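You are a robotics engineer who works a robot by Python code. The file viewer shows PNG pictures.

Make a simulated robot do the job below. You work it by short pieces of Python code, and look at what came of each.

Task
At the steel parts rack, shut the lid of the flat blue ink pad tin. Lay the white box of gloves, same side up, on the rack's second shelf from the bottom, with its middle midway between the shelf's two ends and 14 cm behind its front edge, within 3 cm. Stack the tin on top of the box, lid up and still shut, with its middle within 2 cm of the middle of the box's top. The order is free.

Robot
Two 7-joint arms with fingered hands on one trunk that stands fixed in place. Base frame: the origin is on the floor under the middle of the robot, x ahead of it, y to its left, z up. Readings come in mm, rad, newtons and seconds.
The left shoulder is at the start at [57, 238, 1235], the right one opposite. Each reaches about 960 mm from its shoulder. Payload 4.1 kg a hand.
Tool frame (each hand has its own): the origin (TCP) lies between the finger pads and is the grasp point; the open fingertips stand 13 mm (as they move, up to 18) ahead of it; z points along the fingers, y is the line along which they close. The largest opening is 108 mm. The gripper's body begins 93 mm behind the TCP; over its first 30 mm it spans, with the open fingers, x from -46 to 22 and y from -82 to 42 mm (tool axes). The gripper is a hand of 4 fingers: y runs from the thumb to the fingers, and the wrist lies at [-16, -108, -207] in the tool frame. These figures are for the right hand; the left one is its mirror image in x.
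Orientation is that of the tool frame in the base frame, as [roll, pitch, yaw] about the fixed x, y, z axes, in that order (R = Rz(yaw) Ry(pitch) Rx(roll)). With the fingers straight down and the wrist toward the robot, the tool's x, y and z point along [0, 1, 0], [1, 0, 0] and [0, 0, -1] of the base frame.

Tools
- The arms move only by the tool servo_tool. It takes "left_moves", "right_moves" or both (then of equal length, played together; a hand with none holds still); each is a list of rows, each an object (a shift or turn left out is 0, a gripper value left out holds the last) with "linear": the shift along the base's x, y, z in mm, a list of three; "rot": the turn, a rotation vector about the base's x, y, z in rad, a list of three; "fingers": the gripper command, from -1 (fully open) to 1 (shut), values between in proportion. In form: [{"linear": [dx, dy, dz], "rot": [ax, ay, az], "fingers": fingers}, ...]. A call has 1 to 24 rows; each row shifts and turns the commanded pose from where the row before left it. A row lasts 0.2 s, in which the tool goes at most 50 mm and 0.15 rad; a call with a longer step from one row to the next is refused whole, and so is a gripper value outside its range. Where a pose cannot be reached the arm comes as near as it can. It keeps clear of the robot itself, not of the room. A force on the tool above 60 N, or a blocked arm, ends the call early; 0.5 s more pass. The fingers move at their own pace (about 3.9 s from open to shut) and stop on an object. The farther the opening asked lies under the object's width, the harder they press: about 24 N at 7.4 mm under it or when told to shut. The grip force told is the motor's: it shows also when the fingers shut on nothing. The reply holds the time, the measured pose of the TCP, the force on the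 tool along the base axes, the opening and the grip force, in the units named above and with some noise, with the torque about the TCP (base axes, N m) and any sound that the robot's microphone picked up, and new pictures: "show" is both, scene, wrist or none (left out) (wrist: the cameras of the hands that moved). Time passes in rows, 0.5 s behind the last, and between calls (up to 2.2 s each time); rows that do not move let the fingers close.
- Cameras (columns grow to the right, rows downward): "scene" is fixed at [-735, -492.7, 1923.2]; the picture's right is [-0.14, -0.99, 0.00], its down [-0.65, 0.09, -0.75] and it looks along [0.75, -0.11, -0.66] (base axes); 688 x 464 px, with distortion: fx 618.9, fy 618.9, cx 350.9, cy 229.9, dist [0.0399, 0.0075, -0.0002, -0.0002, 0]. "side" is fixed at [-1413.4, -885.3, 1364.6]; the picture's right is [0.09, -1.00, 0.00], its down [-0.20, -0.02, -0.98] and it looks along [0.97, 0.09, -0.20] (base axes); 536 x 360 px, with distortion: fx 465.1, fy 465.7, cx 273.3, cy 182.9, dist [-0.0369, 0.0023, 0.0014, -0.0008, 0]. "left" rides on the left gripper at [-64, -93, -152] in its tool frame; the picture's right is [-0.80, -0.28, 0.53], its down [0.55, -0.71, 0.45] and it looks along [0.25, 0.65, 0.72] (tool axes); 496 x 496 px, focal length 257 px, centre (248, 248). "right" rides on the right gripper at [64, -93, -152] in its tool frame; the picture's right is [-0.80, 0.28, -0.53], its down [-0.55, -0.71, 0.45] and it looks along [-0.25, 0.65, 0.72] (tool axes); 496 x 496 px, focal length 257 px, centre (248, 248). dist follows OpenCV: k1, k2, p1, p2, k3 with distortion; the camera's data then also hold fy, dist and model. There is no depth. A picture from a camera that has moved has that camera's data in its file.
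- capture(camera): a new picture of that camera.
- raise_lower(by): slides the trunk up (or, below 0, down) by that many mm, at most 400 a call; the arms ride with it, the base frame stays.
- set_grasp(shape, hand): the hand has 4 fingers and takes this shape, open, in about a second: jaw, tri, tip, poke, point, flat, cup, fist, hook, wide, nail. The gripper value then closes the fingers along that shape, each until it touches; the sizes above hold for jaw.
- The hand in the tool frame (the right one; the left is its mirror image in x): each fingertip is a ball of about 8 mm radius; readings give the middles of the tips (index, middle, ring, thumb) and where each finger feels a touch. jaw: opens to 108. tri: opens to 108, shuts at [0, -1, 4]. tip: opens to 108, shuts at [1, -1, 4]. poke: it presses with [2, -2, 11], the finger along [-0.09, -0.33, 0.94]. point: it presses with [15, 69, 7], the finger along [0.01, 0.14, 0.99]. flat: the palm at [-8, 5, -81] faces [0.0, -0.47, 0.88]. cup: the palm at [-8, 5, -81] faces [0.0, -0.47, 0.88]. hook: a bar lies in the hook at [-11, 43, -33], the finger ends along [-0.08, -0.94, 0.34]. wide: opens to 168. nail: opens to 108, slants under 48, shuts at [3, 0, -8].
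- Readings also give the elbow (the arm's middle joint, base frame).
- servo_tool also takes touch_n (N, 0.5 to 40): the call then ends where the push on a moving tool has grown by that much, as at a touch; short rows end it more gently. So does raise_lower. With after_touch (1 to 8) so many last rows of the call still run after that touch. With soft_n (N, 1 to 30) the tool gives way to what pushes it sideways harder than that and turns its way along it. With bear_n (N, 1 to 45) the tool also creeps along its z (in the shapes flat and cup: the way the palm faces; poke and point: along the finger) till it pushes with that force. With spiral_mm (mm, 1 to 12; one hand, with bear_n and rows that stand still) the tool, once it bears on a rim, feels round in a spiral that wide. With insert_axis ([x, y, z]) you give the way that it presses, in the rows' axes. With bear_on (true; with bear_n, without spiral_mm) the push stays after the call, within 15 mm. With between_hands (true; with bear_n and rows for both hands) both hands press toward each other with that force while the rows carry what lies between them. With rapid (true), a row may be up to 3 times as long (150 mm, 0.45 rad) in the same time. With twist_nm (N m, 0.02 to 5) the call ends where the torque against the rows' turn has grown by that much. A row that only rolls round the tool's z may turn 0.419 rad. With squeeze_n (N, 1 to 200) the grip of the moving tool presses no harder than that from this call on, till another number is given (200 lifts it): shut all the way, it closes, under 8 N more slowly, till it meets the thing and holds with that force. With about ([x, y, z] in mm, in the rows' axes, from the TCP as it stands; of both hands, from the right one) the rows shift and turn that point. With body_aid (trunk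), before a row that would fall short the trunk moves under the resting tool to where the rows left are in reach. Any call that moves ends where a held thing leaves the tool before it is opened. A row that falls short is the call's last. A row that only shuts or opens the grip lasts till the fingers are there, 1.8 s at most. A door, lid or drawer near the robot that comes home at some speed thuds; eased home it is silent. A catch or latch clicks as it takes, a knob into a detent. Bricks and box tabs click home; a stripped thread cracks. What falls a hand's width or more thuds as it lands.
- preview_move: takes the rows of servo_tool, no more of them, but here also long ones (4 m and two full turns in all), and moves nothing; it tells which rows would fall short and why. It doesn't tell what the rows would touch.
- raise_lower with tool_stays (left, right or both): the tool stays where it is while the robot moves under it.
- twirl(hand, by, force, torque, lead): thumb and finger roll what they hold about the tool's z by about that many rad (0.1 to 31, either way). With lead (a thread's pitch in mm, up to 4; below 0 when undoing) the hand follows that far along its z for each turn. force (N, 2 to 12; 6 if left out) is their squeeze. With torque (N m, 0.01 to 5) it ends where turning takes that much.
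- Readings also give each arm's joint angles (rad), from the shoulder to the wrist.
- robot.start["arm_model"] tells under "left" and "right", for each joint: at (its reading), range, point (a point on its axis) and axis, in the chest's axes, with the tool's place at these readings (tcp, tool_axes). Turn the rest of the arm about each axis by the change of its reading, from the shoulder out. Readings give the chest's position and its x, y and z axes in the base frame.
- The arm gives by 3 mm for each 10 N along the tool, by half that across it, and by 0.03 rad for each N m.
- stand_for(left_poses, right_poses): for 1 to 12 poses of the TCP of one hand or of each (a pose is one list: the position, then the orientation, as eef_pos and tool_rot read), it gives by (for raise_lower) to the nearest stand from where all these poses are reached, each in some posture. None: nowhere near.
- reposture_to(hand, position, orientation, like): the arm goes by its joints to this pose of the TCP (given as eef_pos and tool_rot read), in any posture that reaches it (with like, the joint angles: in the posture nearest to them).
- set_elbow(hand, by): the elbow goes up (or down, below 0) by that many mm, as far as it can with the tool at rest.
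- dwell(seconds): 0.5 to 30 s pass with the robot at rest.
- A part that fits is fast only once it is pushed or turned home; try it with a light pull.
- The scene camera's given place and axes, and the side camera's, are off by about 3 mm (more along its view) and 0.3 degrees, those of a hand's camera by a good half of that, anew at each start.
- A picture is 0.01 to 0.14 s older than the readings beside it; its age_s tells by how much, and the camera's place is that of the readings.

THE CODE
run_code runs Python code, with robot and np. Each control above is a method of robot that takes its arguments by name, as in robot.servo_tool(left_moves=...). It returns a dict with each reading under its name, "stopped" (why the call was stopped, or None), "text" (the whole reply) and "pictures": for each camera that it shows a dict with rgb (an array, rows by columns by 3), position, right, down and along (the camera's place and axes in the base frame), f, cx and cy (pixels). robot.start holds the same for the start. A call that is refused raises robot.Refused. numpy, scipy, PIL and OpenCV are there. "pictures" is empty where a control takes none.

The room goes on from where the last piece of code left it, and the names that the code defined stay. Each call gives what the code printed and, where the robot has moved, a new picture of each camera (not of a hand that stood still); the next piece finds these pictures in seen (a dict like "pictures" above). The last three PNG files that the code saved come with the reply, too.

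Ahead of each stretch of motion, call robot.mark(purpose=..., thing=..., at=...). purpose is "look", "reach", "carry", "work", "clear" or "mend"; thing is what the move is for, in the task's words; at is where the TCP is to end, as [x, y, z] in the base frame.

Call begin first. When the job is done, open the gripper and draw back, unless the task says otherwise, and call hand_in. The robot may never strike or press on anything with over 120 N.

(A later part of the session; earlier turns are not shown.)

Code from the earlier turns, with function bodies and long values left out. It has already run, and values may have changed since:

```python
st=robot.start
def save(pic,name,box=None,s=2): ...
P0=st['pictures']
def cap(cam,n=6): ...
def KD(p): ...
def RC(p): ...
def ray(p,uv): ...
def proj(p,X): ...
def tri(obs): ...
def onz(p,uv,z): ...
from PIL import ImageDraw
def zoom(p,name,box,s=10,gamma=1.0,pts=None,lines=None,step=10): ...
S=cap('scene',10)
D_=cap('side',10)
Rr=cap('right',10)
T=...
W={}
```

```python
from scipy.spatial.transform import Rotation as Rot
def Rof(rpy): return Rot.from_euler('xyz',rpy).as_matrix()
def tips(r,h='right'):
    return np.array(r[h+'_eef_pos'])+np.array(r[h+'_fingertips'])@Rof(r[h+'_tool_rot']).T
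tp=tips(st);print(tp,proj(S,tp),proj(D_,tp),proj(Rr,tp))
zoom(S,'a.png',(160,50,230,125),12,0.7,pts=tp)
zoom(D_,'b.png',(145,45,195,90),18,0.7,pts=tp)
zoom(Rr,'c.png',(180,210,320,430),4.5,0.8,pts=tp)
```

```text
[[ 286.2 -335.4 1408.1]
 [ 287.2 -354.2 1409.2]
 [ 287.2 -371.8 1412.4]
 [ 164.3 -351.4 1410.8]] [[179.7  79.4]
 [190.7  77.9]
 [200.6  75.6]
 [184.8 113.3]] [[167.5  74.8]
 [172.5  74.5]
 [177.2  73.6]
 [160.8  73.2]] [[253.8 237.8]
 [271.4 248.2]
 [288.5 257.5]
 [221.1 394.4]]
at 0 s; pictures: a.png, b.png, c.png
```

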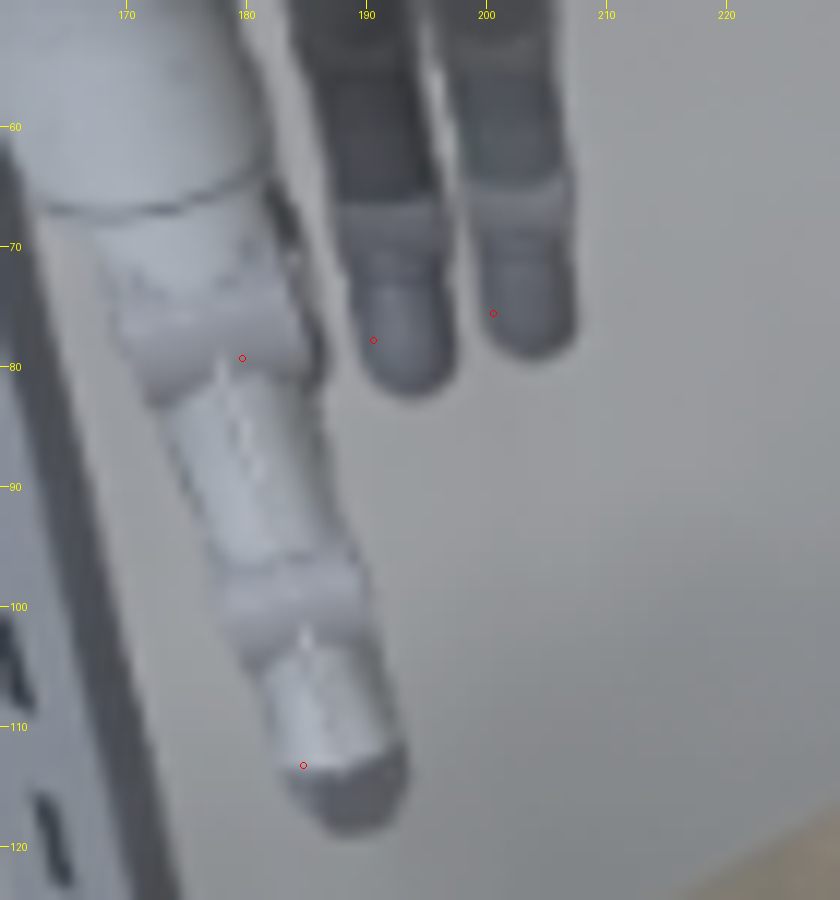

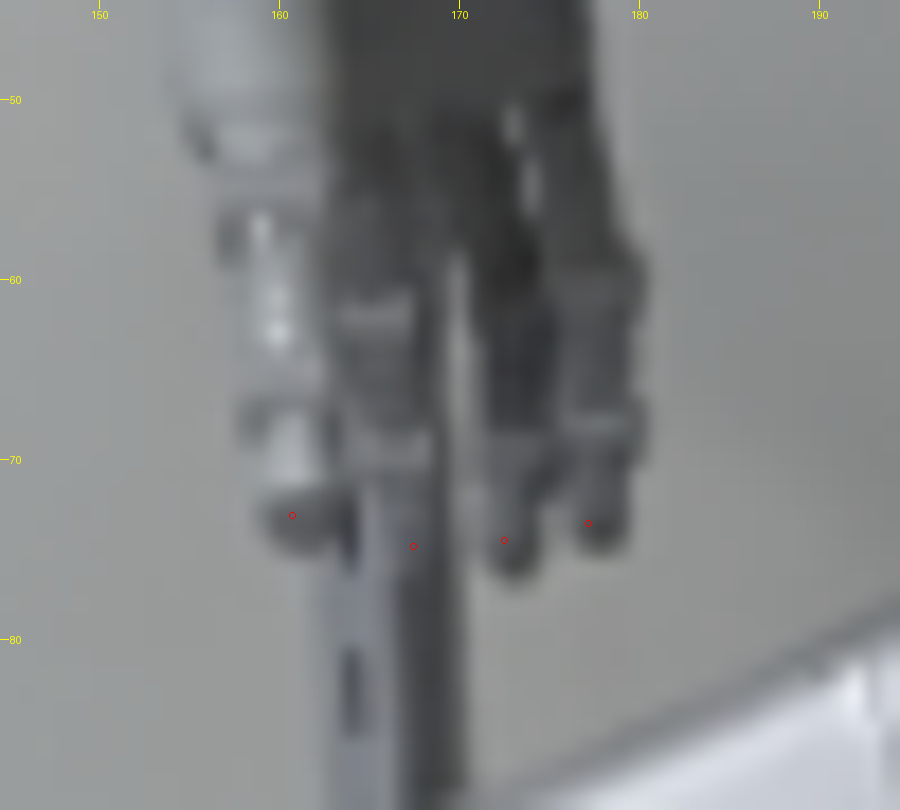

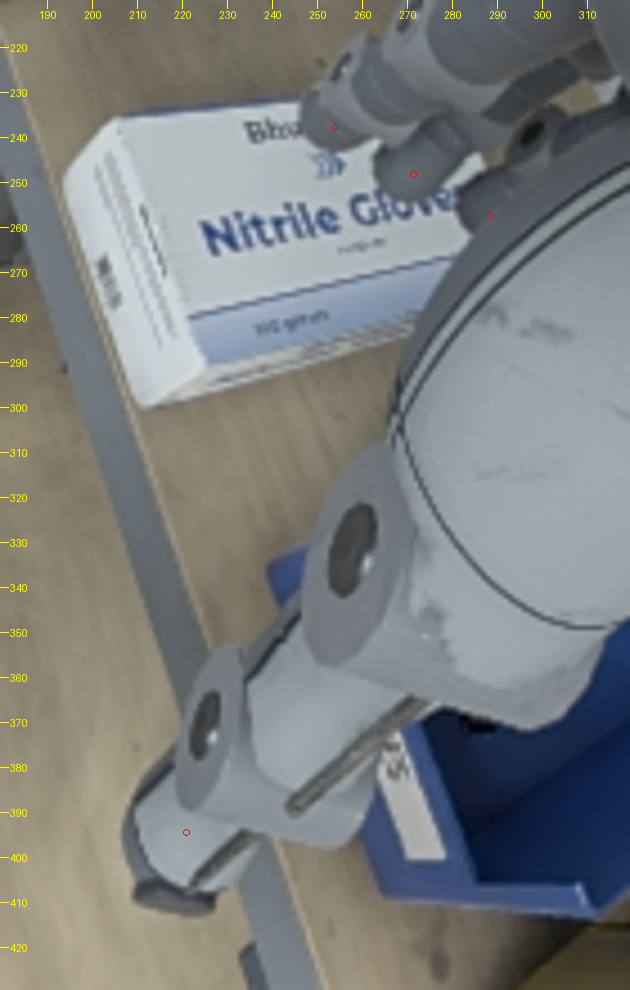

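```python
from scipy.optimize import least_squares
S['name']='scene';D_['name']='side';Rr['name']='right'
CORR={'scene':np.zeros(6),'side':np.zeros(6),'right':np.zeros(6)}
def cor(p,c=None):
    c=CORR[p['name']] if c is None else c
    q=dict(p);R=RC(p)
    U,_,Vt=np.linalg.svd(R);R=U@Vt
    R2=Rot.from_rotvec(c[:3]).as_matrix()@R
    q['right'],q['down'],q['along']=R2
    q['position']=np.array(p['position'])+R.T@c[3:]
    return q
KN=[(S,tp[1],(193.6,78.8)),(S,tp[2],(203.8,75.8)),(S,tp[3],(188.4,114.2)),(D_,tp[1],(173,75)),(D_,tp[2],(177.7,73.4)),(D_,tp[3],(161.1,73)),
    (Rr,tp[0],(253.3,235.8)),(Rr,tp[1],(270,247))]
def BA(T,KN):
    names=list(CORR);keys=list(T)
    x0=np.concatenate([CORR[n] for n in names]+[tri([(cor(p),uv) for p,uv in T[k]])[0] for k in keys])
    def f(x):
        C={n:x[6*i:6*i+6] for i,n in enumerate(names)};r=[]
        for n in names:
            s=0.6 if n in('right','left') else 1
            r+=list(C[n][:3]/(0.004*s))+list(C[n][3:]/(np.array([2.5,2.5,4])*s))
        for j,k in enumerate(keys):
            X=x[6*len(names)+3*j:][:3]
            for p,uv in T[k]: r+=list((proj(cor(p,C[p['name']]),X)[0]-uv)/0.5)
        for p,X,uv in KN: r+=list((proj(cor(p,C[p['name']]),X)[0]-uv)/(1.5 if p['name']=='right' else 0.6))
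        return np.array(r)
    s=least_squares(f,x0,x_scale='jac')
    for i,n in enumerate(names): CORR[n]=s.x[6*i:6*i+6]; print(n,np.degrees(CORR[n][:3])*10,CORR[n][3:])
    print('cost',s.cost)
BA(T,KN)
for k,o in T.items():
    X,e=tri([(cor(p),uv) for p,uv in o]);W[k]=X;print(k,X,e)
Sc,Dc,Rc=cor(S),cor(D_),cor(Rr)
```

```text
scene [-0.2  2.3 -0.7] [-1.4 -0.4  1. ]
side [0.1 0.5 0.2] [ 0.4 -0.2 -1.3]
right [ 0.4 -0.7 -0.3] [0.6 1.  0.6]
cost 6.288469669597316
box FL top [ 455.8 -327.3 1164.2] [array([-0.4, -0.2]), array([0. , 0.1]), array([0.2, 0.3])]
box FR top [ 374.9 -410.7 1161.5] [array([ 0.2, -0.3]), array([-0.2,  0.1]), array([0.1, 0.1])]
box FL bot [ 456.5 -327.1 1099.5] [array([0.6, 0.1]), array([-0.2, -0.1]), array([-0.1, -0.2])]
box FR bot [ 375.9 -410.5 1097.9] [array([ 0., -0.]), array([-0.1, -0. ])]
sh3 FL post [ 528.1 -252.  1094.5] [array([-0.4,  0.4]), array([ 0.2, -0.1]), array([ 0.2, -0.1])]
sh2 FL post [ 533.1 -250.9  591.6] [array([-0.1,  0. ]), array([ 0., -0.])]
knot1 [ 527.2 -330.4  599.7] [array([ 0., -0.]), array([-0.,  0.])]
knot2 [ 342.4 -683.2  599.5] [array([ 0.1, -0.1]), array([-0.1,  0. ])]
knot3 [ 151.  -822.5  599.2] [array([ 0.1, -0. ]), array([-0.,  0.])]
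knot4 [  41.4 -759.5  599.3] [array([-0.1,  0. ]), array([ 0., -0.])]
tab1 [ 277.8 -805.9  602.9] [array([-0.3,  0.2]), array([ 0.2, -0.1])]
tab2 [ 110.2 -971.4  602.4] [array([ 0.1, -0.1]), array([-0.1,  0. ])]
tin NL bot [ 632.8 -463.5  597.8] [array([-0.1,  0. ]), array([ 0.1, -0. ])]
tin NR bot [ 639.2 -533.   598.6] [array([ 0.2, -0.1]), array([-0.1,  0.1])]
tin FL top [ 734.6 -452.9  609.4] [array([ 0.2, -0.1]), array([-0.2,  0.1])]
lid near top [ 641.1 -553.8  676.7] [array([ 0., -0.]), array([-0.,  0.])]
sh3 FR post [ -93.8 -870.4 1097.5] [array([-0.1,  0. ]), array([ 0., -0.])]
sh3 FR post low [ -95.2 -869.7 1056.7] [array([ 0.2, -0.1]), array([-0.1,  0.1])]
red label [ -32.4 -858.4 1134.1] [array([-0.3,  0.1]), array([ 0.1, -0.1])]
red bot [  56.2 -774.6 1100.4] [array([-0.,  0.]), array([ 0., -0.])]
sh3 BR [  176.1 -1189.4  1097.7] [array([-0.2,  0.1]), array([ 0.1, -0.1])]
at 0 s; pictures: none, as the robot has not moved
```

```python
Z2,Z3=599,1099
fe=[onz(Sc,uv,Z2) for uv in [(210.5,298.6),(250,324.3),(440,447)]]+[onz(Dc,(308.5,338.2),Z2)]+[onz(Sc,uv,Z3) for uv in [(178.3,155),(521.5,329),(330,231.5)]]
fe=np.array(fe);print(fe)
c=fe[:,:2].mean(0);u=np.linalg.svd(fe[:,:2]-c)[2][0];u*=np.sign(u[0])
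U=np.array([u[0],u[1],0]);V=np.array([u[1],-u[0],0]);EZ=np.array([0,0,1.])
v0=c@V[:2];print(np.degrees(np.arctan2(u[1],u[0])),v0)
def rk(X): X=np.array(X);return np.stack([X@U,X@V-v0,X[...,2]],-1)
def bs(u,v,z): return U*u+V*(v+v0)+EZ*z
print(rk(fe))
for k in W: print(k,rk(W[k]))
print('left edge',rk([onz(Sc,uv,Z2) for uv in [(209,290),(241,265),(289,226.7)]]+[onz(Dc,(180,255.7),Z2),onz(Rc,(186,199.5),Z3),onz(Rc,(288,200.5),Z3),onz(Sc,(179.5,145),Z3)]))
print('right edge',rk([onz(Sc,uv,Z2) for uv in [(513,455),(570,362)]]+[onz(Sc,uv,Z3) for uv in [(557,316),(626,213)]]))
print('back',rk([onz(Sc,(550,341.5),Z2),onz(Sc,(597,194.5),Z3),onz(Dc,(254,240),Z2)]))
print('box back',rk([onz(Sc,(269.5,106.7),1163),onz(Sc,(296,118),1163),onz(Sc,(302,126.5),1163),onz(Rc,(286,244),1163)]))
print('blue bin',rk([onz(Dc,(214.8,156),Z3),onz(Sc,(335.5,218),Z3)]))
X,e=tri([(Sc,(277.5,148)),(Dc,(213.3,124.8)),(Rc,(238.7,336))]);print(rk(X),e)
X,e=tri([(Sc,(599,55)),(Dc,(313.5,0))]);print(rk(X),e)
X,e=tri([(Sc,(591,87.5)),(Dc,(313.5,16.3))]);print(rk(X),e)
```

```text
[[ 529.6 -252.8  599. ]
 [ 416.7 -364.   599. ]
 [ -14.1 -794.2  599. ]
 [ -93.6 -870.4  599. ]
 [ 524.7 -254.  1099. ]
 [ -92.8 -870.6 1099. ]
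 [ 203.8 -575.6 1099. ]]
44.87015854421799 551.708678491239
[[ 197.     1.1  599. ]
 [  38.5    0.3  599. ]
 [-570.3    1.1  599. ]
 [-680.4   -0.9  599. ]
 [ 192.7   -1.5 1099. ]
 [-680.    -0.2 1099. ]
 [-261.7    0.1 1099. ]]
box FL top [  92.1    1.8 1164.2]
box FR top [ -24.     3.8 1161.5]
box FL bot [  92.8    2.2 1099.5]
box FR bot [ -23.2    4.5 1097.9]
sh3 FL post [ 196.5   -0.5 1094.5]
sh2 FL post [200.8   2.2 591.6]
knot1 [140.5  54.4 599.7]
knot2 [-239.3  174.   599.5]
knot3 [-473.2  137.7  599.2]
knot4 [-506.5   15.8  599.3]
tab1 [-371.7  215.5  602.9]
tab2 [-607.3  214.5  602.4]
tin NL bot [121.5 223.2 597.8]
tin NR bot [ 77.  276.9 598.6]
tin FL top [201.1 287.5 609.4]
lid near top [ 63.7 293.1 676.7]
sh3 FR post [-680.6   -1.  1097.5]
sh3 FR post low [-681.1   -2.5 1056.7]
red label [-628.6   33.8 1134.1]
red bot [-506.6   36.9 1100.4]
sh3 BR [-714.3  415.4 1097.7]
left edge [[ 225.7   22.   599. ]
 [ 225.5  152.9  599. ]
 [ 227.7  375.6  599. ]
 [ 221.3   38.9  599. ]
 [ 223.8   27.1 1099. ]
 [ 225.9  391.  1099. ]
 [ 223.1   28.6 1099. ]]
right edge [[-712.3   85.3  599. ]
 [-714.2  411.8  599. ]
 [-716.    63.7 1099. ]
 [-714.8  414.4 1099. ]]
back [[-645.8  443.8  599. ]
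 [-644.6  439.8 1099. ]
 [ 183.9  440.1  599. ]]
box back [[  94.2  213.3 1163. ]
 [   8.7  212.3 1163. ]
 [ -27.   192.3 1163. ]
 [  50.6  215.1 1163. ]]
blue bin [[ -89.3   46.4 1099. ]
 [-244.2   40.1 1099. ]]
[-117.7    3.2 1219.3] [array([-4.3,  8.9]), array([-5. ,  1.4]), array([23.1, -2.2])]
[-681.5   -2.7 1595.4] [array([-1.2,  0.8]), array([ 0.4, -0.4])]
[-682.4   -2.3 1553.5] [array([-1.5,  1. ]), array([ 0.6, -0.5])]
at 0 s; pictures: none, as the robot has not moved
```

```python
AM=st['arm_model']
def fk(q,h='right',chest=None):
    m=AM[h];chest=np.array(st['chest position']) if chest is None else np.array(chest)
    R=np.eye(3);t=np.zeros(3);pts=[];axs=[]
    for i in range(7):
        p=np.array(m['point'][i]);a=np.array(m['axis'][i]);a=a/np.linalg.norm(a)
        pts.append(R@p+t+chest);axs.append(R@a)
        Ri=Rot.from_rotvec(a*(q[i]-m['at'][i])).as_matrix()
        t=R@(p-Ri@p)+t;R=R@Ri
    TA=Rot.from_matrix(np.array(m['tool_axes']).T).as_matrix()
    return R@np.array(m['tcp'])+t+chest,R@TA,np.array(pts),np.array(axs)
q0=np.array(st['right_joint angles']);print(fk(q0))
def Rdown(yaw,tilt=0,lean=0):
    # yaw: heading of tool y (deg); tilt: about tool y ; lean: about tool x
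    a=np.radians(yaw);y=np.array([np.cos(a),np.sin(a),0]);z=-EZ;x=np.cross(y,z)
    return np.array([x,y,z]).T@Rot.from_euler('YX',[tilt,lean],degrees=True).as_matrix()
def rpy(R): return Rot.from_matrix(R).as_euler('xyz').tolist()
def rows_from(p,R,way):
    rows=[]
    for w in way:
        d={'linear':(np.array(w[0])-p).tolist(),'rot':Rot.from_matrix(w[1]@R.T).as_rotvec().tolist()}
        if len(w)>2 and w[2] is not None: d['fingers']=float(w[2])
        rows.append(d);p,R=np.array(w[0]),w[1]
    return rows
p0=np.array(st['right_eef_pos']);R0=Rof(st['right_tool_rot']);print(rk(p0),rk(fk(q0)[2]))
r=robot.preview_move(right_moves=rows_from(p0,R0,[(bs(34,-60,1230),Rdown(45)),(bs(34,108,1200),Rdown(45)),(bs(34,108,1120),Rdown(45)),(bs(34,108,1140),Rdown(45)),(bs(34,-140,1140),Rdown(45))]))
print(r)
L=P0['left'];
print('wall',rk([onz(L,uv,0) for uv in [(200,192),(495,10)]]))
print('post foot',rk(onz(L,(450,128),0)))
```

```text
(array([ 225.8, -344.8, 1414. ]), array([[-0.,  1., -0.],
       [ 1.,  0., -0.],
       [-0., -0., -1.]]), array([[  70.7, -167. , 1232.2],
       [  92.2, -233.3, 1255.7],
       [  75.5, -342.4, 1287.3],
       [  45.7, -590. , 1390.6],
       [  79.8, -548.3, 1486.8],
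       [ 117.8, -360.7, 1621. ],
       [ 150.9, -360.8, 1577.1]]), array([[ 0. , -1. ,  0.3],
       [ 0.1, -0.3, -0.9],
       [-0.1, -1. ,  0.3],
       [-0.9,  0.2,  0.2],
       [ 0.3,  0.6,  0.7],
       [-0.5,  0.7, -0.4],
       [ 0.6, -0. , -0.8]]))
[ -83.  -149.  1412.6] [[ -67.7 -383.5 1232.2]
 [ -99.3 -321.3 1255.7]
 [-188.  -255.8 1287.3]
 [-383.9 -101.4 1390.6]
 [-330.3 -106.8 1486.8]
 [-171.  -212.9 1621. ]
 [-147.6 -189.5 1577.1]]
{'stopped': None, 'text': 'right hand would fall short: row 1, 2, 3, 4, 5 (row 1: joint 1, 7 at its end (1 is at the shoulder); short by 63.0 mm and 0.192 rad; another posture of the arm reaches the last pose; with body_aid the robot looks for a place from which the rows are in reach)\nright fingertips at the last pose, as now bent (base frame): [[351.0, -218.0, 1137.0], [365.0, -231.0, 1137.0], [378.0, -244.0, 1141.0], [276.0, -316.0, 1139.0]]', 'right hand would fall short': 'row 1, 2, 3, 4, 5 (row 1: joint 1, 7 at its end (1 is at the shoulder); short by 63.0 mm and 0.192 rad; another posture of the arm reaches the last pose; with body_aid the robot looks for a place from which the rows are in reach)', 'right fingertips at the last pose, as now bent (base frame)': [[351.0, -218.0, 1137.0], [365.0, -231.0, 1137.0], [378.0, -244.0, 1141.0], [276.0, -316.0, 1139.0]], 'pictures': {}}
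wall [[ 387.4 -616.5    0. ]
 [ 371.8  270.1    0. ]]
post foot [184.5  -4.    0. ]
at 0 s; pictures: scene, side
```

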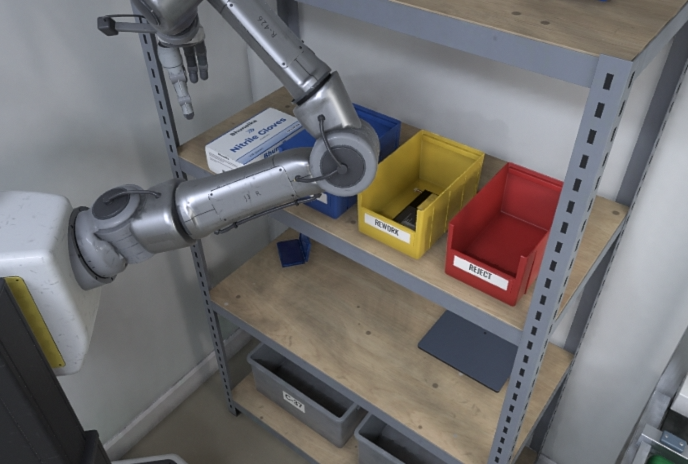

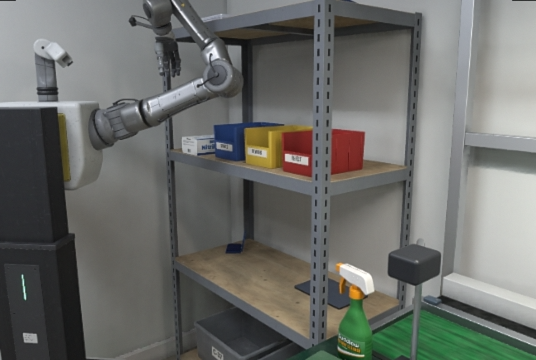

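```python
np.set_printoptions(precision=2,suppress=True,linewidth=170)
def rodr(a,t):
    K=np.array([[0,-a[2],a[1]],[a[2],0,-a[0]],[-a[1],a[0],0]]);return np.eye(3)+np.sin(t)*K+(1-np.cos(t))*K@K
MM={h:dict(P=np.array(AM[h]['point']),A=np.array(AM[h]['axis'])/np.linalg.norm(AM[h]['axis'],axis=1)[:,None],at=np.array(AM[h]['at']),
   tcp=np.array(AM[h]['tcp']),TA=Rot.from_matrix(np.array(AM[h]['tool_axes']).T).as_matrix(),lim=np.array(AM[h]['range'])) for h in AM}
CH0=np.array(st['chest position'])
def fk(q,h='right',dz=0):
    m=MM[h];chest=CH0+[0,0,dz]
    R=np.eye(3);t=np.zeros(3);pts=[];axs=[]
    for i in range(7):
        p=m['P'][i];a=m['A'][i]
        pts.append(R@p+t+chest);axs.append(R@a)
        Ri=rodr(a,q[i]-m['at'][i]);t=R@(p-Ri@p)+t;R=R@Ri
    return R@m['tcp']+t+chest,R@m['TA'],np.array(pts),np.array(axs)
def ik(q,p,R,dz=0,h='right',it=60,center=0.0):
    lim=MM[h]['lim'];q=np.array(q,float);mid=lim.mean(1);hw=(lim[:,1]-lim[:,0])/2
    for k in range(it):
        t,Rt,pts,ax=fk(q,h,dz)
        e=np.r_[(p-t)/300,Rot.from_matrix(R@Rt.T).as_rotvec()]
        if np.linalg.norm(e)<2e-4 and k>0: break
        J=np.vstack([np.cross(ax,t-pts).T/300,ax.T])
        Ji=J.T@np.linalg.inv(J@J.T+1e-4*np.eye(6));dq=Ji@e
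        if center and k==0:
            s=(q-mid)/hw;dq+=(np.eye(7)-Ji@J)@(-center*s**5)
        dq*=min(1,0.3/np.abs(dq).max());q=np.clip(q+dq,lim[:,0]+.03,lim[:,1]-.03)
    return q,np.linalg.norm(e)
def fam(p,R,dz=0,h='right',n=60):
    lim=MM[h]['lim'];out=[];rs=np.random.RandomState(0)
    for i in range(n):
        q,e=ik(lim[:,0]+rs.rand(7)*(lim[:,1]-lim[:,0]),p,R,dz,h)
        if e<1e-3: out.append(q)
    out.sort(key=lambda q:(q[5]>0,fk(q,h,dz)[2][3][2]))
    return out
def showfam(p,R,dz=0,h='right',k=8):
    o=fam(p,R,dz,h)
    for q in o[::max(1,len(o)//k)]:
        pts=fk(q,h,dz)[2];print('  ',q,'elb',rk(pts[3]).round(),'wr',rk(pts[5]).round())
for yaw,tilt in [(45,0),(45,-30),(-135,0),(-135,30)]:
    R=Rdown(yaw,tilt);print(yaw,tilt,'z.v',R[:,2]@V);showfam(bs(34,108,1120),R)
```

```text
45 0 z.v 0.0
   [ 0.4   0.93  0.49  2.14  1.55 -1.98 -0.12] elb [-227.   -9. 1049.] wr [ -74.  125. 1327.]
   [ 0.4   0.93  0.49  2.14  1.55 -1.98 -0.12] elb [-227.   -9. 1049.] wr [ -74.  125. 1327.]
   [ 0.4   0.93  0.48  2.14  1.55 -1.97 -0.12] elb [-228.   -9. 1050.] wr [ -74.  125. 1327.]
   [ 2.59  1.99 -2.54  2.13  2.   -0.92 -0.37] elb [-363.  -60. 1348.] wr [ -74.  125. 1327.]
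   [ 1.08  1.96 -1.04  2.14  2.15 -0.84 -0.42] elb [-358.  -63. 1374.] wr [ -74.  125. 1327.]
   [ 0.35  1.08  0.4   1.73 -1.61  1.79  2.63] elb [-268.   -5. 1091.] wr [ -74.  124. 1327.]
   [ 1.53  1.93 -1.71  1.82 -0.81  0.87  2.26] elb [-354.  -54. 1362.] wr [ -74.  124. 1327.]
   [1.9  0.2  1.95 2.17 1.62 1.98 0.44] elb [ 190.  -93. 1365.] wr [ -74.  125. 1327.]
   [-0.22  2.42 -0.43  1.95  0.23  0.61  1.44] elb [-260.  -98. 1503.] wr [ -74.  125. 1327.]
45 -30 z.v 0.49999871612923297
   [ 0.34  0.76  0.47  2.47  1.07 -1.98 -0.41] elb [-202.  -39.  994.] wr [ -74.   19. 1307.]
   [ 0.34  0.76  0.47  2.47  1.07 -1.98 -0.41] elb [-202.  -39.  994.] wr [ -74.   19. 1307.]
   [ 0.34  0.76  0.47  2.47  1.07 -1.98 -0.41] elb [-202.  -39.  994.] wr [ -74.   19. 1307.]
   [ 0.34  0.76  0.47  2.47  1.07 -1.98 -0.41] elb [-202.  -39.  994.] wr [ -74.   19. 1307.]
   [ 0.22  0.94  0.42  2.47  1.14 -1.76 -0.31] elb [-272.  -40. 1032.] wr [ -74.   19. 1307.]
   [ 0.02  1.23  0.38  2.47  1.2  -1.42 -0.19] elb [-352.  -48. 1116.] wr [ -74.   19. 1307.]
   [ 1.81  0.04  1.73  2.16 -1.03 -1.98 -2.63] elb [ 225. -125. 1318.] wr [ -74.   19. 1307.]
   [-1.12  1.76  1.05  2.41  1.13 -0.71  0.07] elb [-399.  -89. 1338.] wr [ -74.   19. 1307.]
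   [ 0.16  2.35 -0.68  2.29 -0.04 -0.03  1.33] elb [-319. -126. 1489.] wr [ -74.   19. 1307.]
   [ 0.06  1.26  0.47  2.08 -1.79  1.39  2.59] elb [-349.  -40. 1131.] wr [ -74.   19. 1307.]
   [ 0.16  2.32 -0.62  2.17 -0.65  0.09  1.95] elb [-322. -122. 1483.] wr [ -74.   19. 1307.]
-135 0 z.v 0.0
   [ 1.23 -0.13  1.03  1.64 -1.78 -1.98  1.01] elb [ 210. -146. 1105.] wr [ 142.   91. 1327.]
   [ 1.23 -0.13  1.03  1.64 -1.78 -1.98  1.01] elb [ 210. -146. 1105.] wr [ 142.   91. 1327.]
   [ 1.23 -0.13  1.03  1.64 -1.78 -1.98  1.01] elb [ 210. -146. 1105.] wr [ 142.   91. 1327.]
   [ 1.55 -0.24  1.53  1.67 -2.03 -1.63  1.14] elb [ 258. -192. 1197.] wr [ 142.   91. 1327.]
   [ 1.2  -0.15  0.9   2.04  1.17  1.98 -2.54] elb [ 211. -155. 1097.] wr [ 142.   92. 1327.]
   [ 1.2  -0.15  0.9   2.04  1.17  1.98 -2.54] elb [ 211. -155. 1097.] wr [ 142.   92. 1327.]
   [ 1.63 -0.27  1.46  2.03  1.    1.54 -2.34] elb [ 267. -211. 1223.] wr [ 142.   92. 1327.]
   [ 1.94  1.39 -2.03  1.65 -1.35  1.91 -0.34] elb [-170.   21. 1415.] wr [ 142.   91. 1327.]
   [ 2.4   0.26  2.54  1.85  0.07  0.97 -1.42] elb [ 150. -185. 1521.] wr [ 142.   92. 1327.]
-135 30 z.v 0.49999871612923297
   [ 0.88 -0.13  0.53  1.94 -1.5  -1.98  1.3 ] elb [ 155. -171. 1001.] wr [ 142.  -10. 1291.]
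   [ 0.88 -0.13  0.53  1.94 -1.5  -1.98  1.3 ] elb [ 155. -171. 1001.] wr [ 142.  -10. 1291.]
   [ 0.91 -0.18  0.6   1.94 -1.53 -1.91  1.3 ] elb [ 169. -183. 1009.] wr [ 142.  -10. 1291.]
   [ 0.97 -0.25  0.71  1.94 -1.59 -1.81  1.3 ] elb [ 190. -203. 1025.] wr [ 142.  -10. 1291.]
   [ 1.09 -0.35  0.89  1.95 -1.67 -1.64  1.31] elb [ 220. -231. 1056.] wr [ 142.  -10. 1291.]
   [-0.82  2.54  0.74  2.23  1.72 -1.67 -2.67] elb [-149.  -40. 1473.] wr [ 142.  -10. 1291.]
   [ 0.85 -0.15  0.52  2.34  1.48  1.98 -2.24] elb [ 151. -180.  992.] wr [ 142.  -10. 1291.]
   [ 0.85 -0.15  0.52  2.34  1.48  1.98 -2.24] elb [ 151. -180.  992.] wr [ 142.  -10. 1291.]
   [ 0.95 -0.28  0.67  2.35  1.45  1.8  -2.23] elb [ 189. -214. 1018.] wr [ 142.  -10. 1291.]
   [ 2.13  1.31 -2.23  1.95 -1.59  1.77  0.19] elb [-147.    5. 1454.] wr [ 142.  -10. 1291.]
at 0 s; pictures: none, as the robot has not moved
```

```python
from scipy.spatial.transform import Slerp
OB={'sh2':((-715,0,557),(226,442,599)),'sh3':((-715,0,1057),(226,442,1099)),'sh4':((-715,0,1555),(226,442,1599)),
 'postL':((195,-3,0),(229,32,1600)),'postR':((-718,-3,0),(-680,32,1600)),'postBL':((195,410,0),(229,445,1600)),'bins':((-660,36,1099),(-88,290,1225)),'wall':((375,-2000,0),(500,600,2500)),'back':((-900,470,0),(500,600,2500))}
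def dbox(P,b): 
    lo,hi=np.array(b[0]),np.array(b[1]);return np.linalg.norm(np.maximum(np.maximum(lo-P,P-hi),0),axis=-1)
def spheres(q,dz):
    t,R,pts,ax=fk(q,'right',dz);S_=[]
    for a,b,r,n in [(pts[2],pts[3],55,'upper'),(pts[3],pts[4],55,'fore0'),(pts[4],pts[5],45,'fore'),(pts[5],t+R@[-12,-20,-95],45,'wrist')]:
        for s in np.linspace(0,1,7): S_.append((a+(b-a)*s,r,n))
    S_.append((pts[3],70,'elbow'));S_.append((pts[5],60,'wr'));S_.append((t+R@[64,-93,-152],28,'cam'))
    return S_
def clear(q,dz):
    S_=spheres(q,dz);P=rk(np.array([s[0] for s in S_]));r=np.array([s[1] for s in S_]);best=(1e9,)
    for k,b in OB.items():
        d=dbox(P,b)-r;i=d.argmin()
        if d[i]<best[0]:best=(round(d[i]),k,S_[i][2])
    return best
def sim(q,dz,way,center=0.05,verbose=True):
    p,R=fk(q,'right',dz)[:2]
    for name,p1,R1,dz1 in way:
        n=int(max(np.linalg.norm(p1-p)/20,Rot.from_matrix(R1@R.T).magnitude()/0.06,abs(dz1-dz)/20))+1
        sl=Slerp([0,1],Rot.from_matrix([R,R1]));worst=(1e9,);em=0
        for s in np.linspace(0,1,n+1)[1:]:
            d=dz+(dz1-dz)*s
            q,e=ik(q,p+(p1-p)*s,sl(s).as_matrix(),d,center=center);em=max(em,e);worst=min(worst,clear(q,d))
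        p,R,dz=p1,R1,dz1
        if verbose: print(f'{name:8s}',q,'elb',rk(fk(q,'right',dz)[2][3]).round(),worst,'ERR %.3f'%em if em>2e-3 else '')
    return q
for tilt in (0,20):
  for low in (-350,-450):
    Rb=Rdown(-135,tilt);Rt=Rdown(-85);print('tilt',tilt,low)
    sim(q0,0,[('front',bs(20,-60,1240),Rb,0),('above',bs(34,108,1200),Rb,0),('grasp',bs(34,108,1120),Rb,0),('lift',bs(34,108,1140),Rb,0),('out',bs(20,-140,1140),Rb,0),
     ('down',bs(-244,-140,660),Rb,low),('in',bs(-244,140,650),Rb,low),('place',bs(-244,140,620),Rb,low),('up',bs(-244,140,720),Rb,low),('tin0',bs(80,350,720),Rt,low),('tin',bs(140,283,612),Rt,low),('tinup',bs(140,283,700),Rt,low),('stack',bs(-244,140,675),Rt,low)])
```

```text
tilt 0 -350
front    [-0.37  2.54  0.54  1.93 -0.85  1.89 -0.23] elb [-193. -105. 1532.] (14, 'sh4', 'fore0') 
above    [-0.78  2.54  0.67  1.44 -1.13  1.9  -0.58] elb [-153.  -45. 1479.] (-3, 'sh4', 'fore0') 
grasp    [-0.93  2.54  0.7   1.51 -1.16  1.75 -0.48] elb [-143.  -24. 1451.] (20, 'postL', 'wr') 
lift     [-0.89  2.53  0.69  1.5  -1.15  1.79 -0.5 ] elb [-146.  -30. 1459.] (20, 'postL', 'wr') 
out      [-0.72  2.54  0.84  2.21 -0.87  1.67  0.18] elb [-155.  -57. 1493.] (-4, 'postL', 'wr') 
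down     [-1.12  1.49  0.91  2.48 -1.72  1.98 -0.12] elb [-461. -155.  937.] (-17, 'sh3', 'fore0') ERR 0.173
in       [-0.94  1.86  0.59  1.7  -1.74  1.69 -0.72] elb [-373.  -66.  991.] (23, 'sh3', 'elbow') ERR 0.101
place    [-0.96  1.93  0.48  1.68 -1.69  1.55 -0.67] elb [-354.  -54. 1003.] (6, 'sh3', 'elbow') 
up       [-0.79  1.75  0.74  1.71 -1.83  1.98 -0.83] elb [-396.  -79.  968.] (17, 'sh3', 'elbow') 
tin0     [-1.12  2.54  0.59  0.85 -1.19  1.13 -1.64] elb [-141.   -2. 1061.] (-68, 'sh3', 'elbow') ERR 0.436
tin      [-1.12  2.54  0.61  1.08 -1.29  1.02 -1.27] elb [-141.   -2. 1062.] (-68, 'sh3', 'elbow') ERR 0.661
tinup    [-1.12  2.54  0.76  1.05 -1.37  1.23 -1.38] elb [-137.   -4. 1065.] (-68, 'sh3', 'elbow') ERR 0.614
stack    [-0.81  1.41  0.88  2.   -2.2   1.67 -1.63] elb [-459. -146.  883.] (-67, 'sh3', 'elbow') ERR 0.365
tilt 0 -450
front    [-0.37  2.54  0.54  1.93 -0.85  1.89 -0.23] elb [-193. -105. 1532.] (14, 'sh4', 'fore0') 
above    [-0.78  2.54  0.67  1.44 -1.13  1.9  -0.58] elb [-153.  -45. 1479.] (-3, 'sh4', 'fore0') 
grasp    [-0.93  2.54  0.7   1.51 -1.16  1.75 -0.48] elb [-143.  -24. 1451.] (20, 'postL', 'wr') 
lift     [-0.89  2.53  0.69  1.5  -1.15  1.79 -0.5 ] elb [-146.  -30. 1459.] (20, 'postL', 'wr') 
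out      [-0.72  2.54  0.84  2.21 -0.87  1.67  0.18] elb [-155.  -57. 1493.] (-4, 'postL', 'wr') 
down     [-1.12  1.47  1.5   2.48 -1.33  1.98 -0.21] elb [-464. -164.  851.] (-13, 'sh3', 'elbow') ERR 0.521
in       [-1.12  1.78  1.08  1.68 -1.78  1.98 -0.86] elb [-392.  -84.  893.] (101, 'sh2', 'wrist') ERR 0.486
place    [-1.11  1.79  0.98  1.69 -1.77  1.9  -0.81] elb [-389.  -81.  891.] (71, 'sh2', 'wrist') 
up       [-1.12  1.79  1.32  1.63 -1.82  1.98 -0.97] elb [-390.  -85.  900.] (56, 'sh3', 'wr') ERR 0.279
tin0     [-1.12  2.54  0.8   0.72 -1.34  1.36 -1.77] elb [-137.   -4.  966.] (10, 'sh3', 'fore0') ERR 0.330
tin      [-1.12  2.54  0.78  1.04 -1.39  1.26 -1.39] elb [-137.   -4.  965.] (14, 'sh3', 'fore0') ERR 0.437
tinup    [-1.12  2.54  0.97  0.96 -1.49  1.47 -1.51] elb [-134.   -6.  970.] (15, 'sh3', 'fore0') ERR 0.408
stack    [-0.75  1.44  1.12  1.96 -2.12  1.9  -1.78] elb [-451. -134.  791.] (12, 'sh3', 'elbow') ERR 0.222
tilt 20 -350
front    [-0.42  2.54  0.73  2.07 -1.02  1.9   0.12] elb [-186. -102. 1531.] (34, 'sh4', 'fore0') 
above    [-0.67  2.54  0.64  1.68 -1.3   1.79 -0.24] elb [-161.  -61. 1496.] (-7, 'postL', 'wr') 
grasp    [-0.87  2.54  0.72  1.73 -1.37  1.68 -0.1 ] elb [-146.  -33. 1464.] (-7, 'postL', 'wr') 
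lift     [-0.82  2.53  0.71  1.72 -1.36  1.71 -0.13] elb [-152.  -39. 1471.] (-7, 'postL', 'wr') 
out      [-1.12  2.54  1.38  2.31 -1.06  1.9   0.74] elb [-130.  -12. 1431.] (-6, 'postL', 'wr') ERR 0.074
down     [-1.12  1.48  0.89  2.48 -1.97  1.98  0.18] elb [-463. -158.  934.] (-28, 'sh3', 'elbow') ERR 0.461
in       [-0.94  1.72  0.69  1.96 -2.05  1.71 -0.4 ] elb [-408.  -91.  963.] (61, 'sh3', 'elbow') ERR 0.383
place    [-0.92  1.78  0.54  1.94 -2.04  1.6  -0.32] elb [-393.  -78.  973.] (44, 'sh3', 'elbow') 
up       [-0.88  1.62  0.89  1.97 -2.06  1.94 -0.57] elb [-426. -106.  944.] (56, 'sh3', 'fore0') 
tin0     [-1.12  2.54  0.59  0.85 -1.19  1.13 -1.64] elb [-141.   -2. 1061.] (-68, 'sh3', 'elbow') ERR 0.436
tin      [-1.12  2.54  0.61  1.08 -1.29  1.02 -1.27] elb [-141.   -2. 1062.] (-68, 'sh3', 'elbow') ERR 0.661
tinup    [-1.12  2.54  0.76  1.05 -1.37  1.23 -1.38] elb [-137.   -4. 1065.] (-68, 'sh3', 'elbow') ERR 0.614
stack    [-0.81  1.41  0.88  2.   -2.2   1.67 -1.63] elb [-459. -146.  883.] (-67, 'sh3', 'elbow') ERR 0.365
tilt 20 -450
front    [-0.42  2.54  0.73  2.07 -1.02  1.9   0.12] elb [-186. -102. 1531.] (34, 'sh4', 'fore0') 
above    [-0.67  2.54  0.64  1.68 -1.3   1.79 -0.24] elb [-161.  -61. 1496.] (-7, 'postL', 'wr') 
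grasp    [-0.87  2.54  0.72  1.73 -1.37  1.68 -0.1 ] elb [-146.  -33. 1464.] (-7, 'postL', 'wr') 
lift     [-0.82  2.53  0.71  1.72 -1.36  1.71 -0.13] elb [-152.  -39. 1471.] (-7, 'postL', 'wr') 
out      [-1.12  2.54  1.38  2.31 -1.06  1.9   0.74] elb [-130.  -12. 1431.] (-6, 'postL', 'wr') ERR 0.074
down     [-1.12  1.4   1.72  2.48 -1.43  1.98 -0.07] elb [-478. -190.  843.] (-27, 'sh3', 'elbow') ERR 0.703
in       [-1.09  1.66  1.12  1.95 -2.    1.93 -0.59] elb [-423. -111.  872.] (91, 'sh2', 'wrist') ERR 0.627
place    [-1.08  1.67  1.02  1.96 -2.01  1.86 -0.53] elb [-421. -107.  870.] (61, 'sh2', 'wrist') 
up       [-1.12  1.67  1.37  1.9  -1.97  1.98 -0.71] elb [-422. -112.  882.] (78, 'sh2', 'wrist') ERR 0.146
tin0     [-1.12  2.54  0.8   0.72 -1.34  1.36 -1.77] elb [-137.   -4.  966.] (10, 'sh3', 'fore0') ERR 0.330
tin      [-1.12  2.54  0.78  1.04 -1.39  1.26 -1.39] elb [-137.   -4.  965.] (14, 'sh3', 'fore0') ERR 0.437
tinup    [-1.12  2.54  0.97  0.96 -1.49  1.47 -1.51] elb [-134.   -6.  970.] (15, 'sh3', 'fore0') ERR 0.408
stack    [-0.75  1.44  1.12  1.96 -2.12  1.9  -1.78] elb [-451. -134.  791.] (12, 'sh3', 'elbow') ERR 0.222
at 0 s; pictures: none, as the robot has not moved
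```

```python
LIM=MM['right']['lim']
def margin(q): return np.minimum(q-LIM[:,0],LIM[:,1]-q).min()
def trace(q,p,R,dz,step=0.08,n=80):
    out=[q]
    for sg in (1,-1):
        qq=q.copy();prev=None
        for i in range(n):
            t,Rt,pts,ax=fk(qq,'right',dz);J=np.vstack([np.cross(ax,t-pts).T/300,ax.T]);nv=np.linalg.svd(J)[2][-1]
            if prev is None: nv=nv*np.sign(nv[np.abs(nv).argmax()])*sg
            elif nv@prev<0: nv=-nv
            prev=nv;qn=qq+nv*step
            if margin(qn)<0.03: break
            qq,e=ik(qn,p,R,dz,it=6)
            if e>1e-3:break
            out.append(qq) if sg>0 else out.insert(0,qq)
    return out
seeds=[np.array(s) for s in ([1.5,1.2,-1.5,1.7,-1.3,1.8,-0.4],[0.5,0.5,0,1.9,1.3,1.8,-2],[0.5,1,-0.5,1.9,-2,1.8,-1],[0.5,0.5,0,1.9,2.5,1.8,-2],[-0.3,1.2,0.3,1.9,-2,1.6,-1],[1.9,0.3,1.9,1.9,0.5,1.2,-1.8])]
def best(p,R,dz,wr=1):
    res=[]
    for s in seeds:
        s=s.copy()
        if wr<0: s[5]*=-1;s[4]-=np.pi*np.sign(s[4]);s[6]+=np.pi
        q,e=ik(s,p,R,dz)
        if e<1e-3 and q[5]*wr>0 and not any(min(np.abs(q-o).max() for o in tr)<0.1 for tr in res): res.append(trace(q,p,R,dz))
    for tr in res:
        sc=[min(margin(q)*200,clear(q,dz)[0]*3,100)+margin(q) for q in tr[::2]];q=tr[::2][int(np.argmax(sc))]
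        print('    ',q,'elb',rk(fk(q,'right',dz)[2][3]).round(),clear(q,dz),len(tr))
for dz in (0,100,200):
  for tilt,lean in ((0,0),(15,0),(30,0),(15,8)):
    R=Rdown(-135,tilt,lean);print(dz,tilt,lean,rk(bs(34,108,1130)+R@[-16,-108,-207]));best(bs(34,108,1130),R,dz)
```

```text
0 0 0 [ 141.96   91.76 1337.  ]
     [ 2.12  1.34 -2.27  1.64 -1.27  1.82 -0.38] elb [-159.    6. 1449.] (20, 'postL', 'wr') 11
     [ 2.39  0.22  2.49  1.86  0.12  0.99 -1.48] elb [ 158. -195. 1518.] (4, 'postL', 'fore') 38
0 15 0 [ 141.84   38.73 1325.81]
     [ 2.19  1.33 -2.3   1.8  -1.41  1.76 -0.12] elb [-158.   -1. 1462.] (-7, 'postL', 'wr') 13
     [ 1.06 -0.16  0.71  2.2   1.31  1.98 -2.44] elb [ 192. -165. 1053.] (-7, 'postL', 'wr') 11
     [ 2.31 -0.11  2.28  2.12  0.57  0.8  -1.72] elb [ 234. -267. 1446.] (-7, 'postL', 'wr') 23
0 30 0 [ 141.73   -9.6  1301.27]
     [ 2.18  1.31 -2.26  1.95 -1.57  1.77  0.17] elb [-148.   -0. 1463.] (-7, 'postL', 'wr') 12
     [ 0.93 -0.22  0.6   2.34  1.44  1.88 -2.25] elb [ 178. -195. 1014.] (-7, 'postL', 'wr') 7
     [ 2.35 -0.22  2.36  2.28  0.7   0.53 -1.62] elb [ 245. -307. 1434.] (-7, 'postL', 'wr') 17
0 15 8 [ 111.98   35.42 1338.38]
     [ 2.21  1.44 -2.27  1.86 -1.44  1.69 -0.13] elb [-196.   -6. 1454.] (23, 'postL', 'wr') 17
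     [ 2.33 -0.09  2.26  2.21  0.8   0.77 -1.96] elb [ 229. -265. 1455.] (19, 'postL', 'fore') 44
100 0 0 [ 141.96   91.76 1337.  ]
     [ 1.71  1.35 -1.94  1.67 -1.42  1.79 -0.26] elb [-158.   41. 1469.] (16, 'sh4', 'elbow') 18
     [ 1.01 -0.21  0.91  2.07  1.36  1.98 -2.41] elb [ 186. -181. 1132.] (-9, 'postL', 'fore') 37
100 15 0 [ 141.84   38.73 1325.81]
     [ 1.83  1.32 -2.07  1.82 -1.55  1.7   0.02] elb [-145.   35. 1492.] (-7, 'sh4', 'elbow') 19
     [ 0.92 -0.3   0.84  2.23  1.48  1.84 -2.24] elb [ 183. -224. 1107.] (-7, 'postL', 'wr') 6
     [ 2.24  0.02  2.53  2.11  0.46  0.55 -1.46] elb [ 221. -212. 1542.] (-8, 'postL', 'fore') 16
100 30 0 [ 141.73   -9.6  1301.27]
     [ 1.8   1.28 -2.05  1.95 -1.72  1.75  0.32] elb [-129.   39. 1486.] (-7, 'postL', 'wr') 16
     [ 0.68 -0.29  0.61  2.34  1.64  1.83 -2.03] elb [ 136. -246. 1051.] (-7, 'postL', 'wr') 6
     [ 2.13 -0.31  2.44  2.33  1.15  0.43 -1.8 ] elb [ 273. -290. 1450.] (-7, 'postL', 'wr') 7
100 15 8 [ 111.98   35.42 1338.38]
     [ 1.65  1.45 -1.79  1.9  -1.64  1.71 -0.01] elb [-196.   35. 1462.] (23, 'postL', 'wr') 24
     [ 0.94 -0.28  0.9   2.29  1.6   1.88 -2.3 ] elb [ 183. -213. 1111.] (23, 'postL', 'wr') 7
     [ 2.15 -0.14  2.38  2.27  1.14  0.64 -2.08] elb [ 254. -239. 1488.] (11, 'postL', 'fore') 16
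200 0 0 [ 141.96   91.76 1337.  ]
     [ 1.28  1.29 -1.56  1.62 -1.62  1.8  -0.21] elb [-160.   59. 1471.] (14, 'sh4', 'elbow') 23
     [ 0.79 -0.23  0.89  2.02  1.59  1.98 -2.21] elb [ 145. -210. 1171.] (7, 'postL', 'fore') 9
     [ 1.48 -0.36  1.8   2.02  1.27  1.28 -2.12] elb [ 261. -231. 1355.] (-27, 'postL', 'fore') 19
200 15 0 [ 141.84   38.73 1325.81]
     [ 1.38  1.27 -1.71  1.77 -1.75  1.74  0.09] elb [-145.   59. 1491.] (-7, 'postL', 'wr') 23
     [ 0.67 -0.32  0.79  2.16  1.71  1.84 -2.02] elb [ 132. -255. 1146.] (-7, 'postL', 'wr') 6
     [ 1.79 -0.36  2.25  2.16  1.29  0.77 -1.95] elb [ 279. -255. 1440.] (-13, 'postL', 'fore') 9
200 30 0 [ 141.73   -9.6  1301.27]
     [ 1.39  1.22 -1.76  1.89 -1.92  1.79  0.38] elb [-125.   62. 1485.] (-7, 'postL', 'wr') 21
     [ 0.4  -0.22  0.48  2.25  1.88  1.88 -1.74] elb [  55. -269. 1093.] (-7, 'postL', 'wr') 7
     [ 1.91 -0.35  2.54  2.26  1.46  0.36 -1.88] elb [ 282. -273. 1473.] (-7, 'postL', 'wr') 1
200 15 8 [ 111.98   35.42 1338.38]
     [ 1.14  1.36 -1.37  1.85 -1.85  1.75  0.04] elb [-196.   52. 1460.] (23, 'postL', 'wr') 29
     [ 0.66 -0.29  0.84  2.23  1.86  1.89 -2.07] elb [ 126. -247. 1142.] (23, 'postL', 'wr') 5
     [ 1.85 -0.28  2.37  2.24  1.53  0.7  -2.2 ] elb [ 275. -237. 1470.] (6, 'postL', 'fore') 8
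at 0 s; pictures: none, as the robot has not moved
```

```python
for dz in (-200,-300,-400):
  for nm,p,R in [('place-135',bs(-244,140,630),Rdown(-135,0,8)),('place-90',bs(-244,140,630),Rdown(-90,0,8)),('place-45',bs(-244,140,630),Rdown(-45,0,8)),('tin-85',bs(140,283,612),Rdown(-85)),('tin-85up',bs(140,283,700),Rdown(-85)),('tin5',bs(140,283,612),Rdown(5))]:
    print(dz,nm);best(p,R,dz)
```

```text
-200 place-135
     [-0.25  1.47 -0.12  1.62 -2.04  1.59 -0.74] elb [-398.  -70.  988.] (28, 'sh3', 'elbow') 52
     [ 0.69  0.07  1.58  2.02  2.11  1.61 -2.59] elb [  40. -129.  741.] (83, 'sh2', 'wrist') 31
-200 place-90
     [-0.57  1.48  0.13  1.78 -2.23  1.25 -1.34] elb [-430. -106. 1011.] (34, 'sh3', 'fore0') 66
     [ 0.22  0.16  1.28  2.05  2.83  1.76 -2.96] elb [-113. -202.  670.] (83, 'sh2', 'wrist') 1
-200 place-45
     [-0.36  1.93 -0.57  1.78 -2.22  0.38 -1.6 ] elb [-365.  -58. 1143.] (-55, 'sh3', 'fore0') 57
     [-0.66  1.11  0.48  1.76 -2.21  1.04 -2.48] elb [-462. -195.  916.] (83, 'sh2', 'wrist') 33
-200 tin-85
     [ 0.99  0.94 -1.12  1.01 -2.35  1.46 -1.29] elb [-79.  50. 943.] (42, 'sh3', 'upper') 36
     [ 0.68  0.13  0.67  1.32  2.36  1.54 -2.27] elb [  47. -112.  756.] (33, 'postL', 'fore') 50
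-200 tin-85up
     [ 0.97  1.   -0.87  1.17 -2.44  1.68 -1.39] elb [-104.   55.  959.] (28, 'sh3', 'elbow') 38
     [ 0.77  0.12  0.7   1.47  2.29  1.68 -2.43] elb [  71. -102.  779.] (24, 'postL', 'fore') 52
-200 tin5
-300 place-135
     [ 1.94  1.94 -2.53  1.72 -1.72  1.34 -0.7 ] elb [-361.  -57. 1048.] (-18, 'sh3', 'fore0') 59
     [ 0.8   0.16  1.49  2.14  1.94  1.75 -2.77] elb [ 47. -85. 678.] (46, 'sh2', 'elbow') 64
     [-0.53  1.7   0.17  1.69 -1.81  1.59 -0.74] elb [-399.  -72.  982.] (34, 'sh3', 'elbow') 22
-300 place-90
     [ 1.87  2.15 -2.36  1.89 -2.05  1.16 -1.35] elb [-413. -112. 1026.] (22, 'sh3', 'fore0') 52
     [-0.68  1.36  0.58  1.88 -2.19  1.54 -1.55] elb [-452. -140.  896.] (83, 'sh2', 'wrist') 22
-300 place-45
     [ 1.52  2.22 -2.15  1.86 -1.87  0.62 -2.23] elb [-427. -144. 1050.] (24, 'sh3', 'fore0') 63
     [-0.66  1.09  0.76  1.86 -2.13  1.32 -2.57] elb [-464. -199.  817.] (83, 'sh2', 'wrist') 22
-300 tin-85
     [ 1.27  1.08 -1.45  1.14 -2.07  1.48 -1.24] elb [-86.  64. 940.] (47, 'sh3', 'elbow') 38
     [ 0.78  0.12  0.7   1.49  2.28  1.7  -2.45] elb [  75. -100.  683.] (22, 'postL', 'fore') 53
-300 tin-85up
     [ 1.29  1.15 -1.24  1.21 -2.13  1.67 -1.34] elb [-106.   64.  962.] (25, 'sh3', 'elbow') 38
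     [ 0.89  0.16  0.69  1.56  2.22  1.84 -2.57] elb [ 91. -77. 719.] (21, 'postL', 'fore') 48
-300 tin5
-400 place-135
     [ 0.84  2.07 -1.24  1.77 -1.58  1.51 -0.81] elb [-376.  -92.  990.] (36, 'sh3', 'fore0') 53
     [ 1.04  0.27  1.45  2.18  1.69  1.72 -2.95] elb [ 78. -33. 665.] (3, 'sh2', 'elbow') 10
     [-0.87  1.69  0.74  1.7  -1.77  1.8  -0.84] elb [-412.  -92.  906.] (83, 'sh2', 'wrist') 10
     [ 1.84  0.45  2.06  2.17  1.3   0.73 -2.89] elb [121. -26. 966.] (8, 'postL', 'elbow') 54
-400 place-90
     [ 1.15  2.22 -1.54  1.93 -1.79  1.19 -1.47] elb [-408. -142.  995.] (47, 'sh3', 'fore0') 48
     [-0.83  1.45  0.9   1.89 -2.04  1.67 -1.61] elb [-455. -140.  845.] (83, 'sh2', 'wrist') 13
-400 place-45
     [ 0.95  2.33 -1.56  1.9  -1.5   0.61 -2.44] elb [-410. -177. 1025.] (51, 'sh3', 'fore0') 38
     [-0.65  1.17  0.98  1.88 -2.02  1.54 -2.6 ] elb [-464. -179.  744.] (83, 'sh2', 'wrist') 19
-400 tin-85
     [ 1.68  1.13 -1.96  1.18 -1.73  1.39 -1.26] elb [-74.  50. 951.] (36, 'sh3', 'elbow') 37
     [ 0.95  0.11  0.78  1.57  2.13  1.78 -2.63] elb [115. -86. 632.] (5, 'postL', 'fore0') 47
-400 tin-85up
     [ 1.68  1.2  -1.69  1.18 -1.84  1.61 -1.38] elb [-98.  48. 963.] (24, 'sh3', 'elbow') 31
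     [ 1.03  0.24  0.65  1.56  2.17  1.98 -2.67] elb [103. -44. 674.] (15, 'postL', 'fore0') 45
-400 tin5
at 0 s; pictures: none, as the robot has not moved
```

```python
for a in [(328,162),(449,188),(496,225)]:
    print(a,tri([(Sc,(177,454)),(L,a)]))
X,e=tri([(Sc,(277.5,148)),(Dc,(213.3,124.8))]);print('bin FL top',rk(X),e,proj(Rc,X))
print(rk(onz(Rc,(238.7,336),Z3)))
Rb=Rdown(-135,0,9)
pA=bs(25,-70,1190)
q,e=ik([2.1,1.45,-2.2,1.8,-1.3,1.75,-0.3],pA,Rb,0)
tr=trace(q,pA,Rb,0)
for q in tr[::2]: print(q,rk(fk(q)[2][3]).round(),clear(q,0))
zoom(S,'a.png',(90,400,260,464),6,0.7)
```

```text
(328, 162) (array([ 456.68,  -23.07, -137.1 ]), [array([-2.4,  9.6]), array([ 6.3, -9.9])])
(449, 188) (array([ 278.32, -107.99,  216.38]), [array([-0.1,  1.1]), array([ 1.3, -1.8])])
(496, 225) (array([ 220.85, -124.39,  293.71]), [array([-0.8,  5. ]), array([ 8. , -8.6])])
bin FL top [-106.07   30.88 1221.91] [array([ 0.6, -0.4]), array([-0.4,  0.1])] [[272.24 321.36]]
[-107.99   38.11 1099.  ]
[ 2.64  1.4  -2.51  2.15 -0.99  1.69 -0.04] [-215.  -59. 1516.] (0, 'sh4', 'elbow')
[ 2.55  1.44 -2.4   2.15 -1.    1.73  0.  ] [-219.  -46. 1501.] (1, 'sh4', 'elbow')
[ 2.46  1.47 -2.28  2.16 -1.02  1.78  0.04] [-221.  -36. 1486.] (8, 'sh4', 'elbow')
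[ 2.37  1.49 -2.16  2.16 -1.03  1.82  0.07] [-222.  -26. 1472.] (17, 'sh4', 'elbow')
[ 2.28  1.51 -2.05  2.16 -1.03  1.86  0.1 ] [-223.  -18. 1459.] (28, 'sh4', 'elbow')
[ 2.18  1.52 -1.93  2.16 -1.04  1.89  0.12] [-223.  -11. 1447.] (39, 'sh4', 'elbow')
[ 2.09  1.53 -1.81  2.16 -1.04  1.93  0.15] [-222.   -4. 1435.] (50, 'sh4', 'elbow')
[ 1.99  1.53 -1.69  2.16 -1.04  1.96  0.17] [-221.    3. 1423.] (62, 'sh4', 'elbow')
at 0 s; pictures: a.png
```

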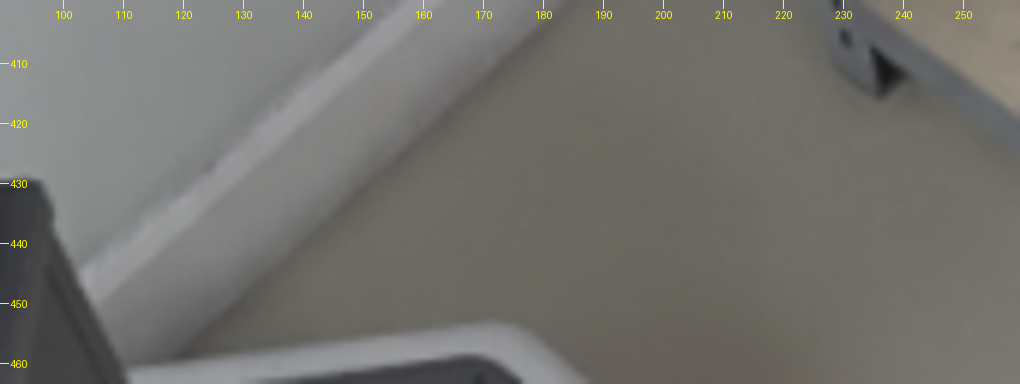

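```python
OB['bins']=((-660,30,1099),(-105,290,1225))
def overlay(p,q,dz,name,box,s):
    im=zoom(p,name,box,s,0.8,step=50);d=ImageDraw.Draw(im)
    for c,r,n in spheres(q,dz):
        u,v=proj(p,c)[0];rr=r*p['f']/((c-p['position'])@p['along'])*s
        x,y=(u-box[0]+.5)*s,(v-box[1]+.5)*s
        d.ellipse([x-rr,y-rr,x+rr,y+rr],outline='red' if n in('elbow','wr','cam') else 'lime')
    im.save(name)
overlay(Sc,q0,0,'a.png',(0,0,420,320),3)
overlay(Dc,q0,0,'b.png',(60,0,280,170),5)
t,R,pts,ax=fk(q0)
for i in range(4,7): print(i,R.T@(pts[i]-t),R.T@ax[i])
print(np.linalg.norm(np.cross(pts[5]-pts[4],ax[4])),np.linalg.norm(np.cross(pts[3]-pts[4],ax[4])))
```

```text
4 [-203.41 -146.45  -72.29] [ 0.62  0.32 -0.72]
5 [ -16.21 -108.21 -206.9 ] [ 0.75 -0.53  0.4 ]
6 [ -16.25  -75.12 -163.  ] [-0.   0.6  0.8]
65.20317944622124 31.51485470964604
at 0 s; pictures: a.png, b.png
```

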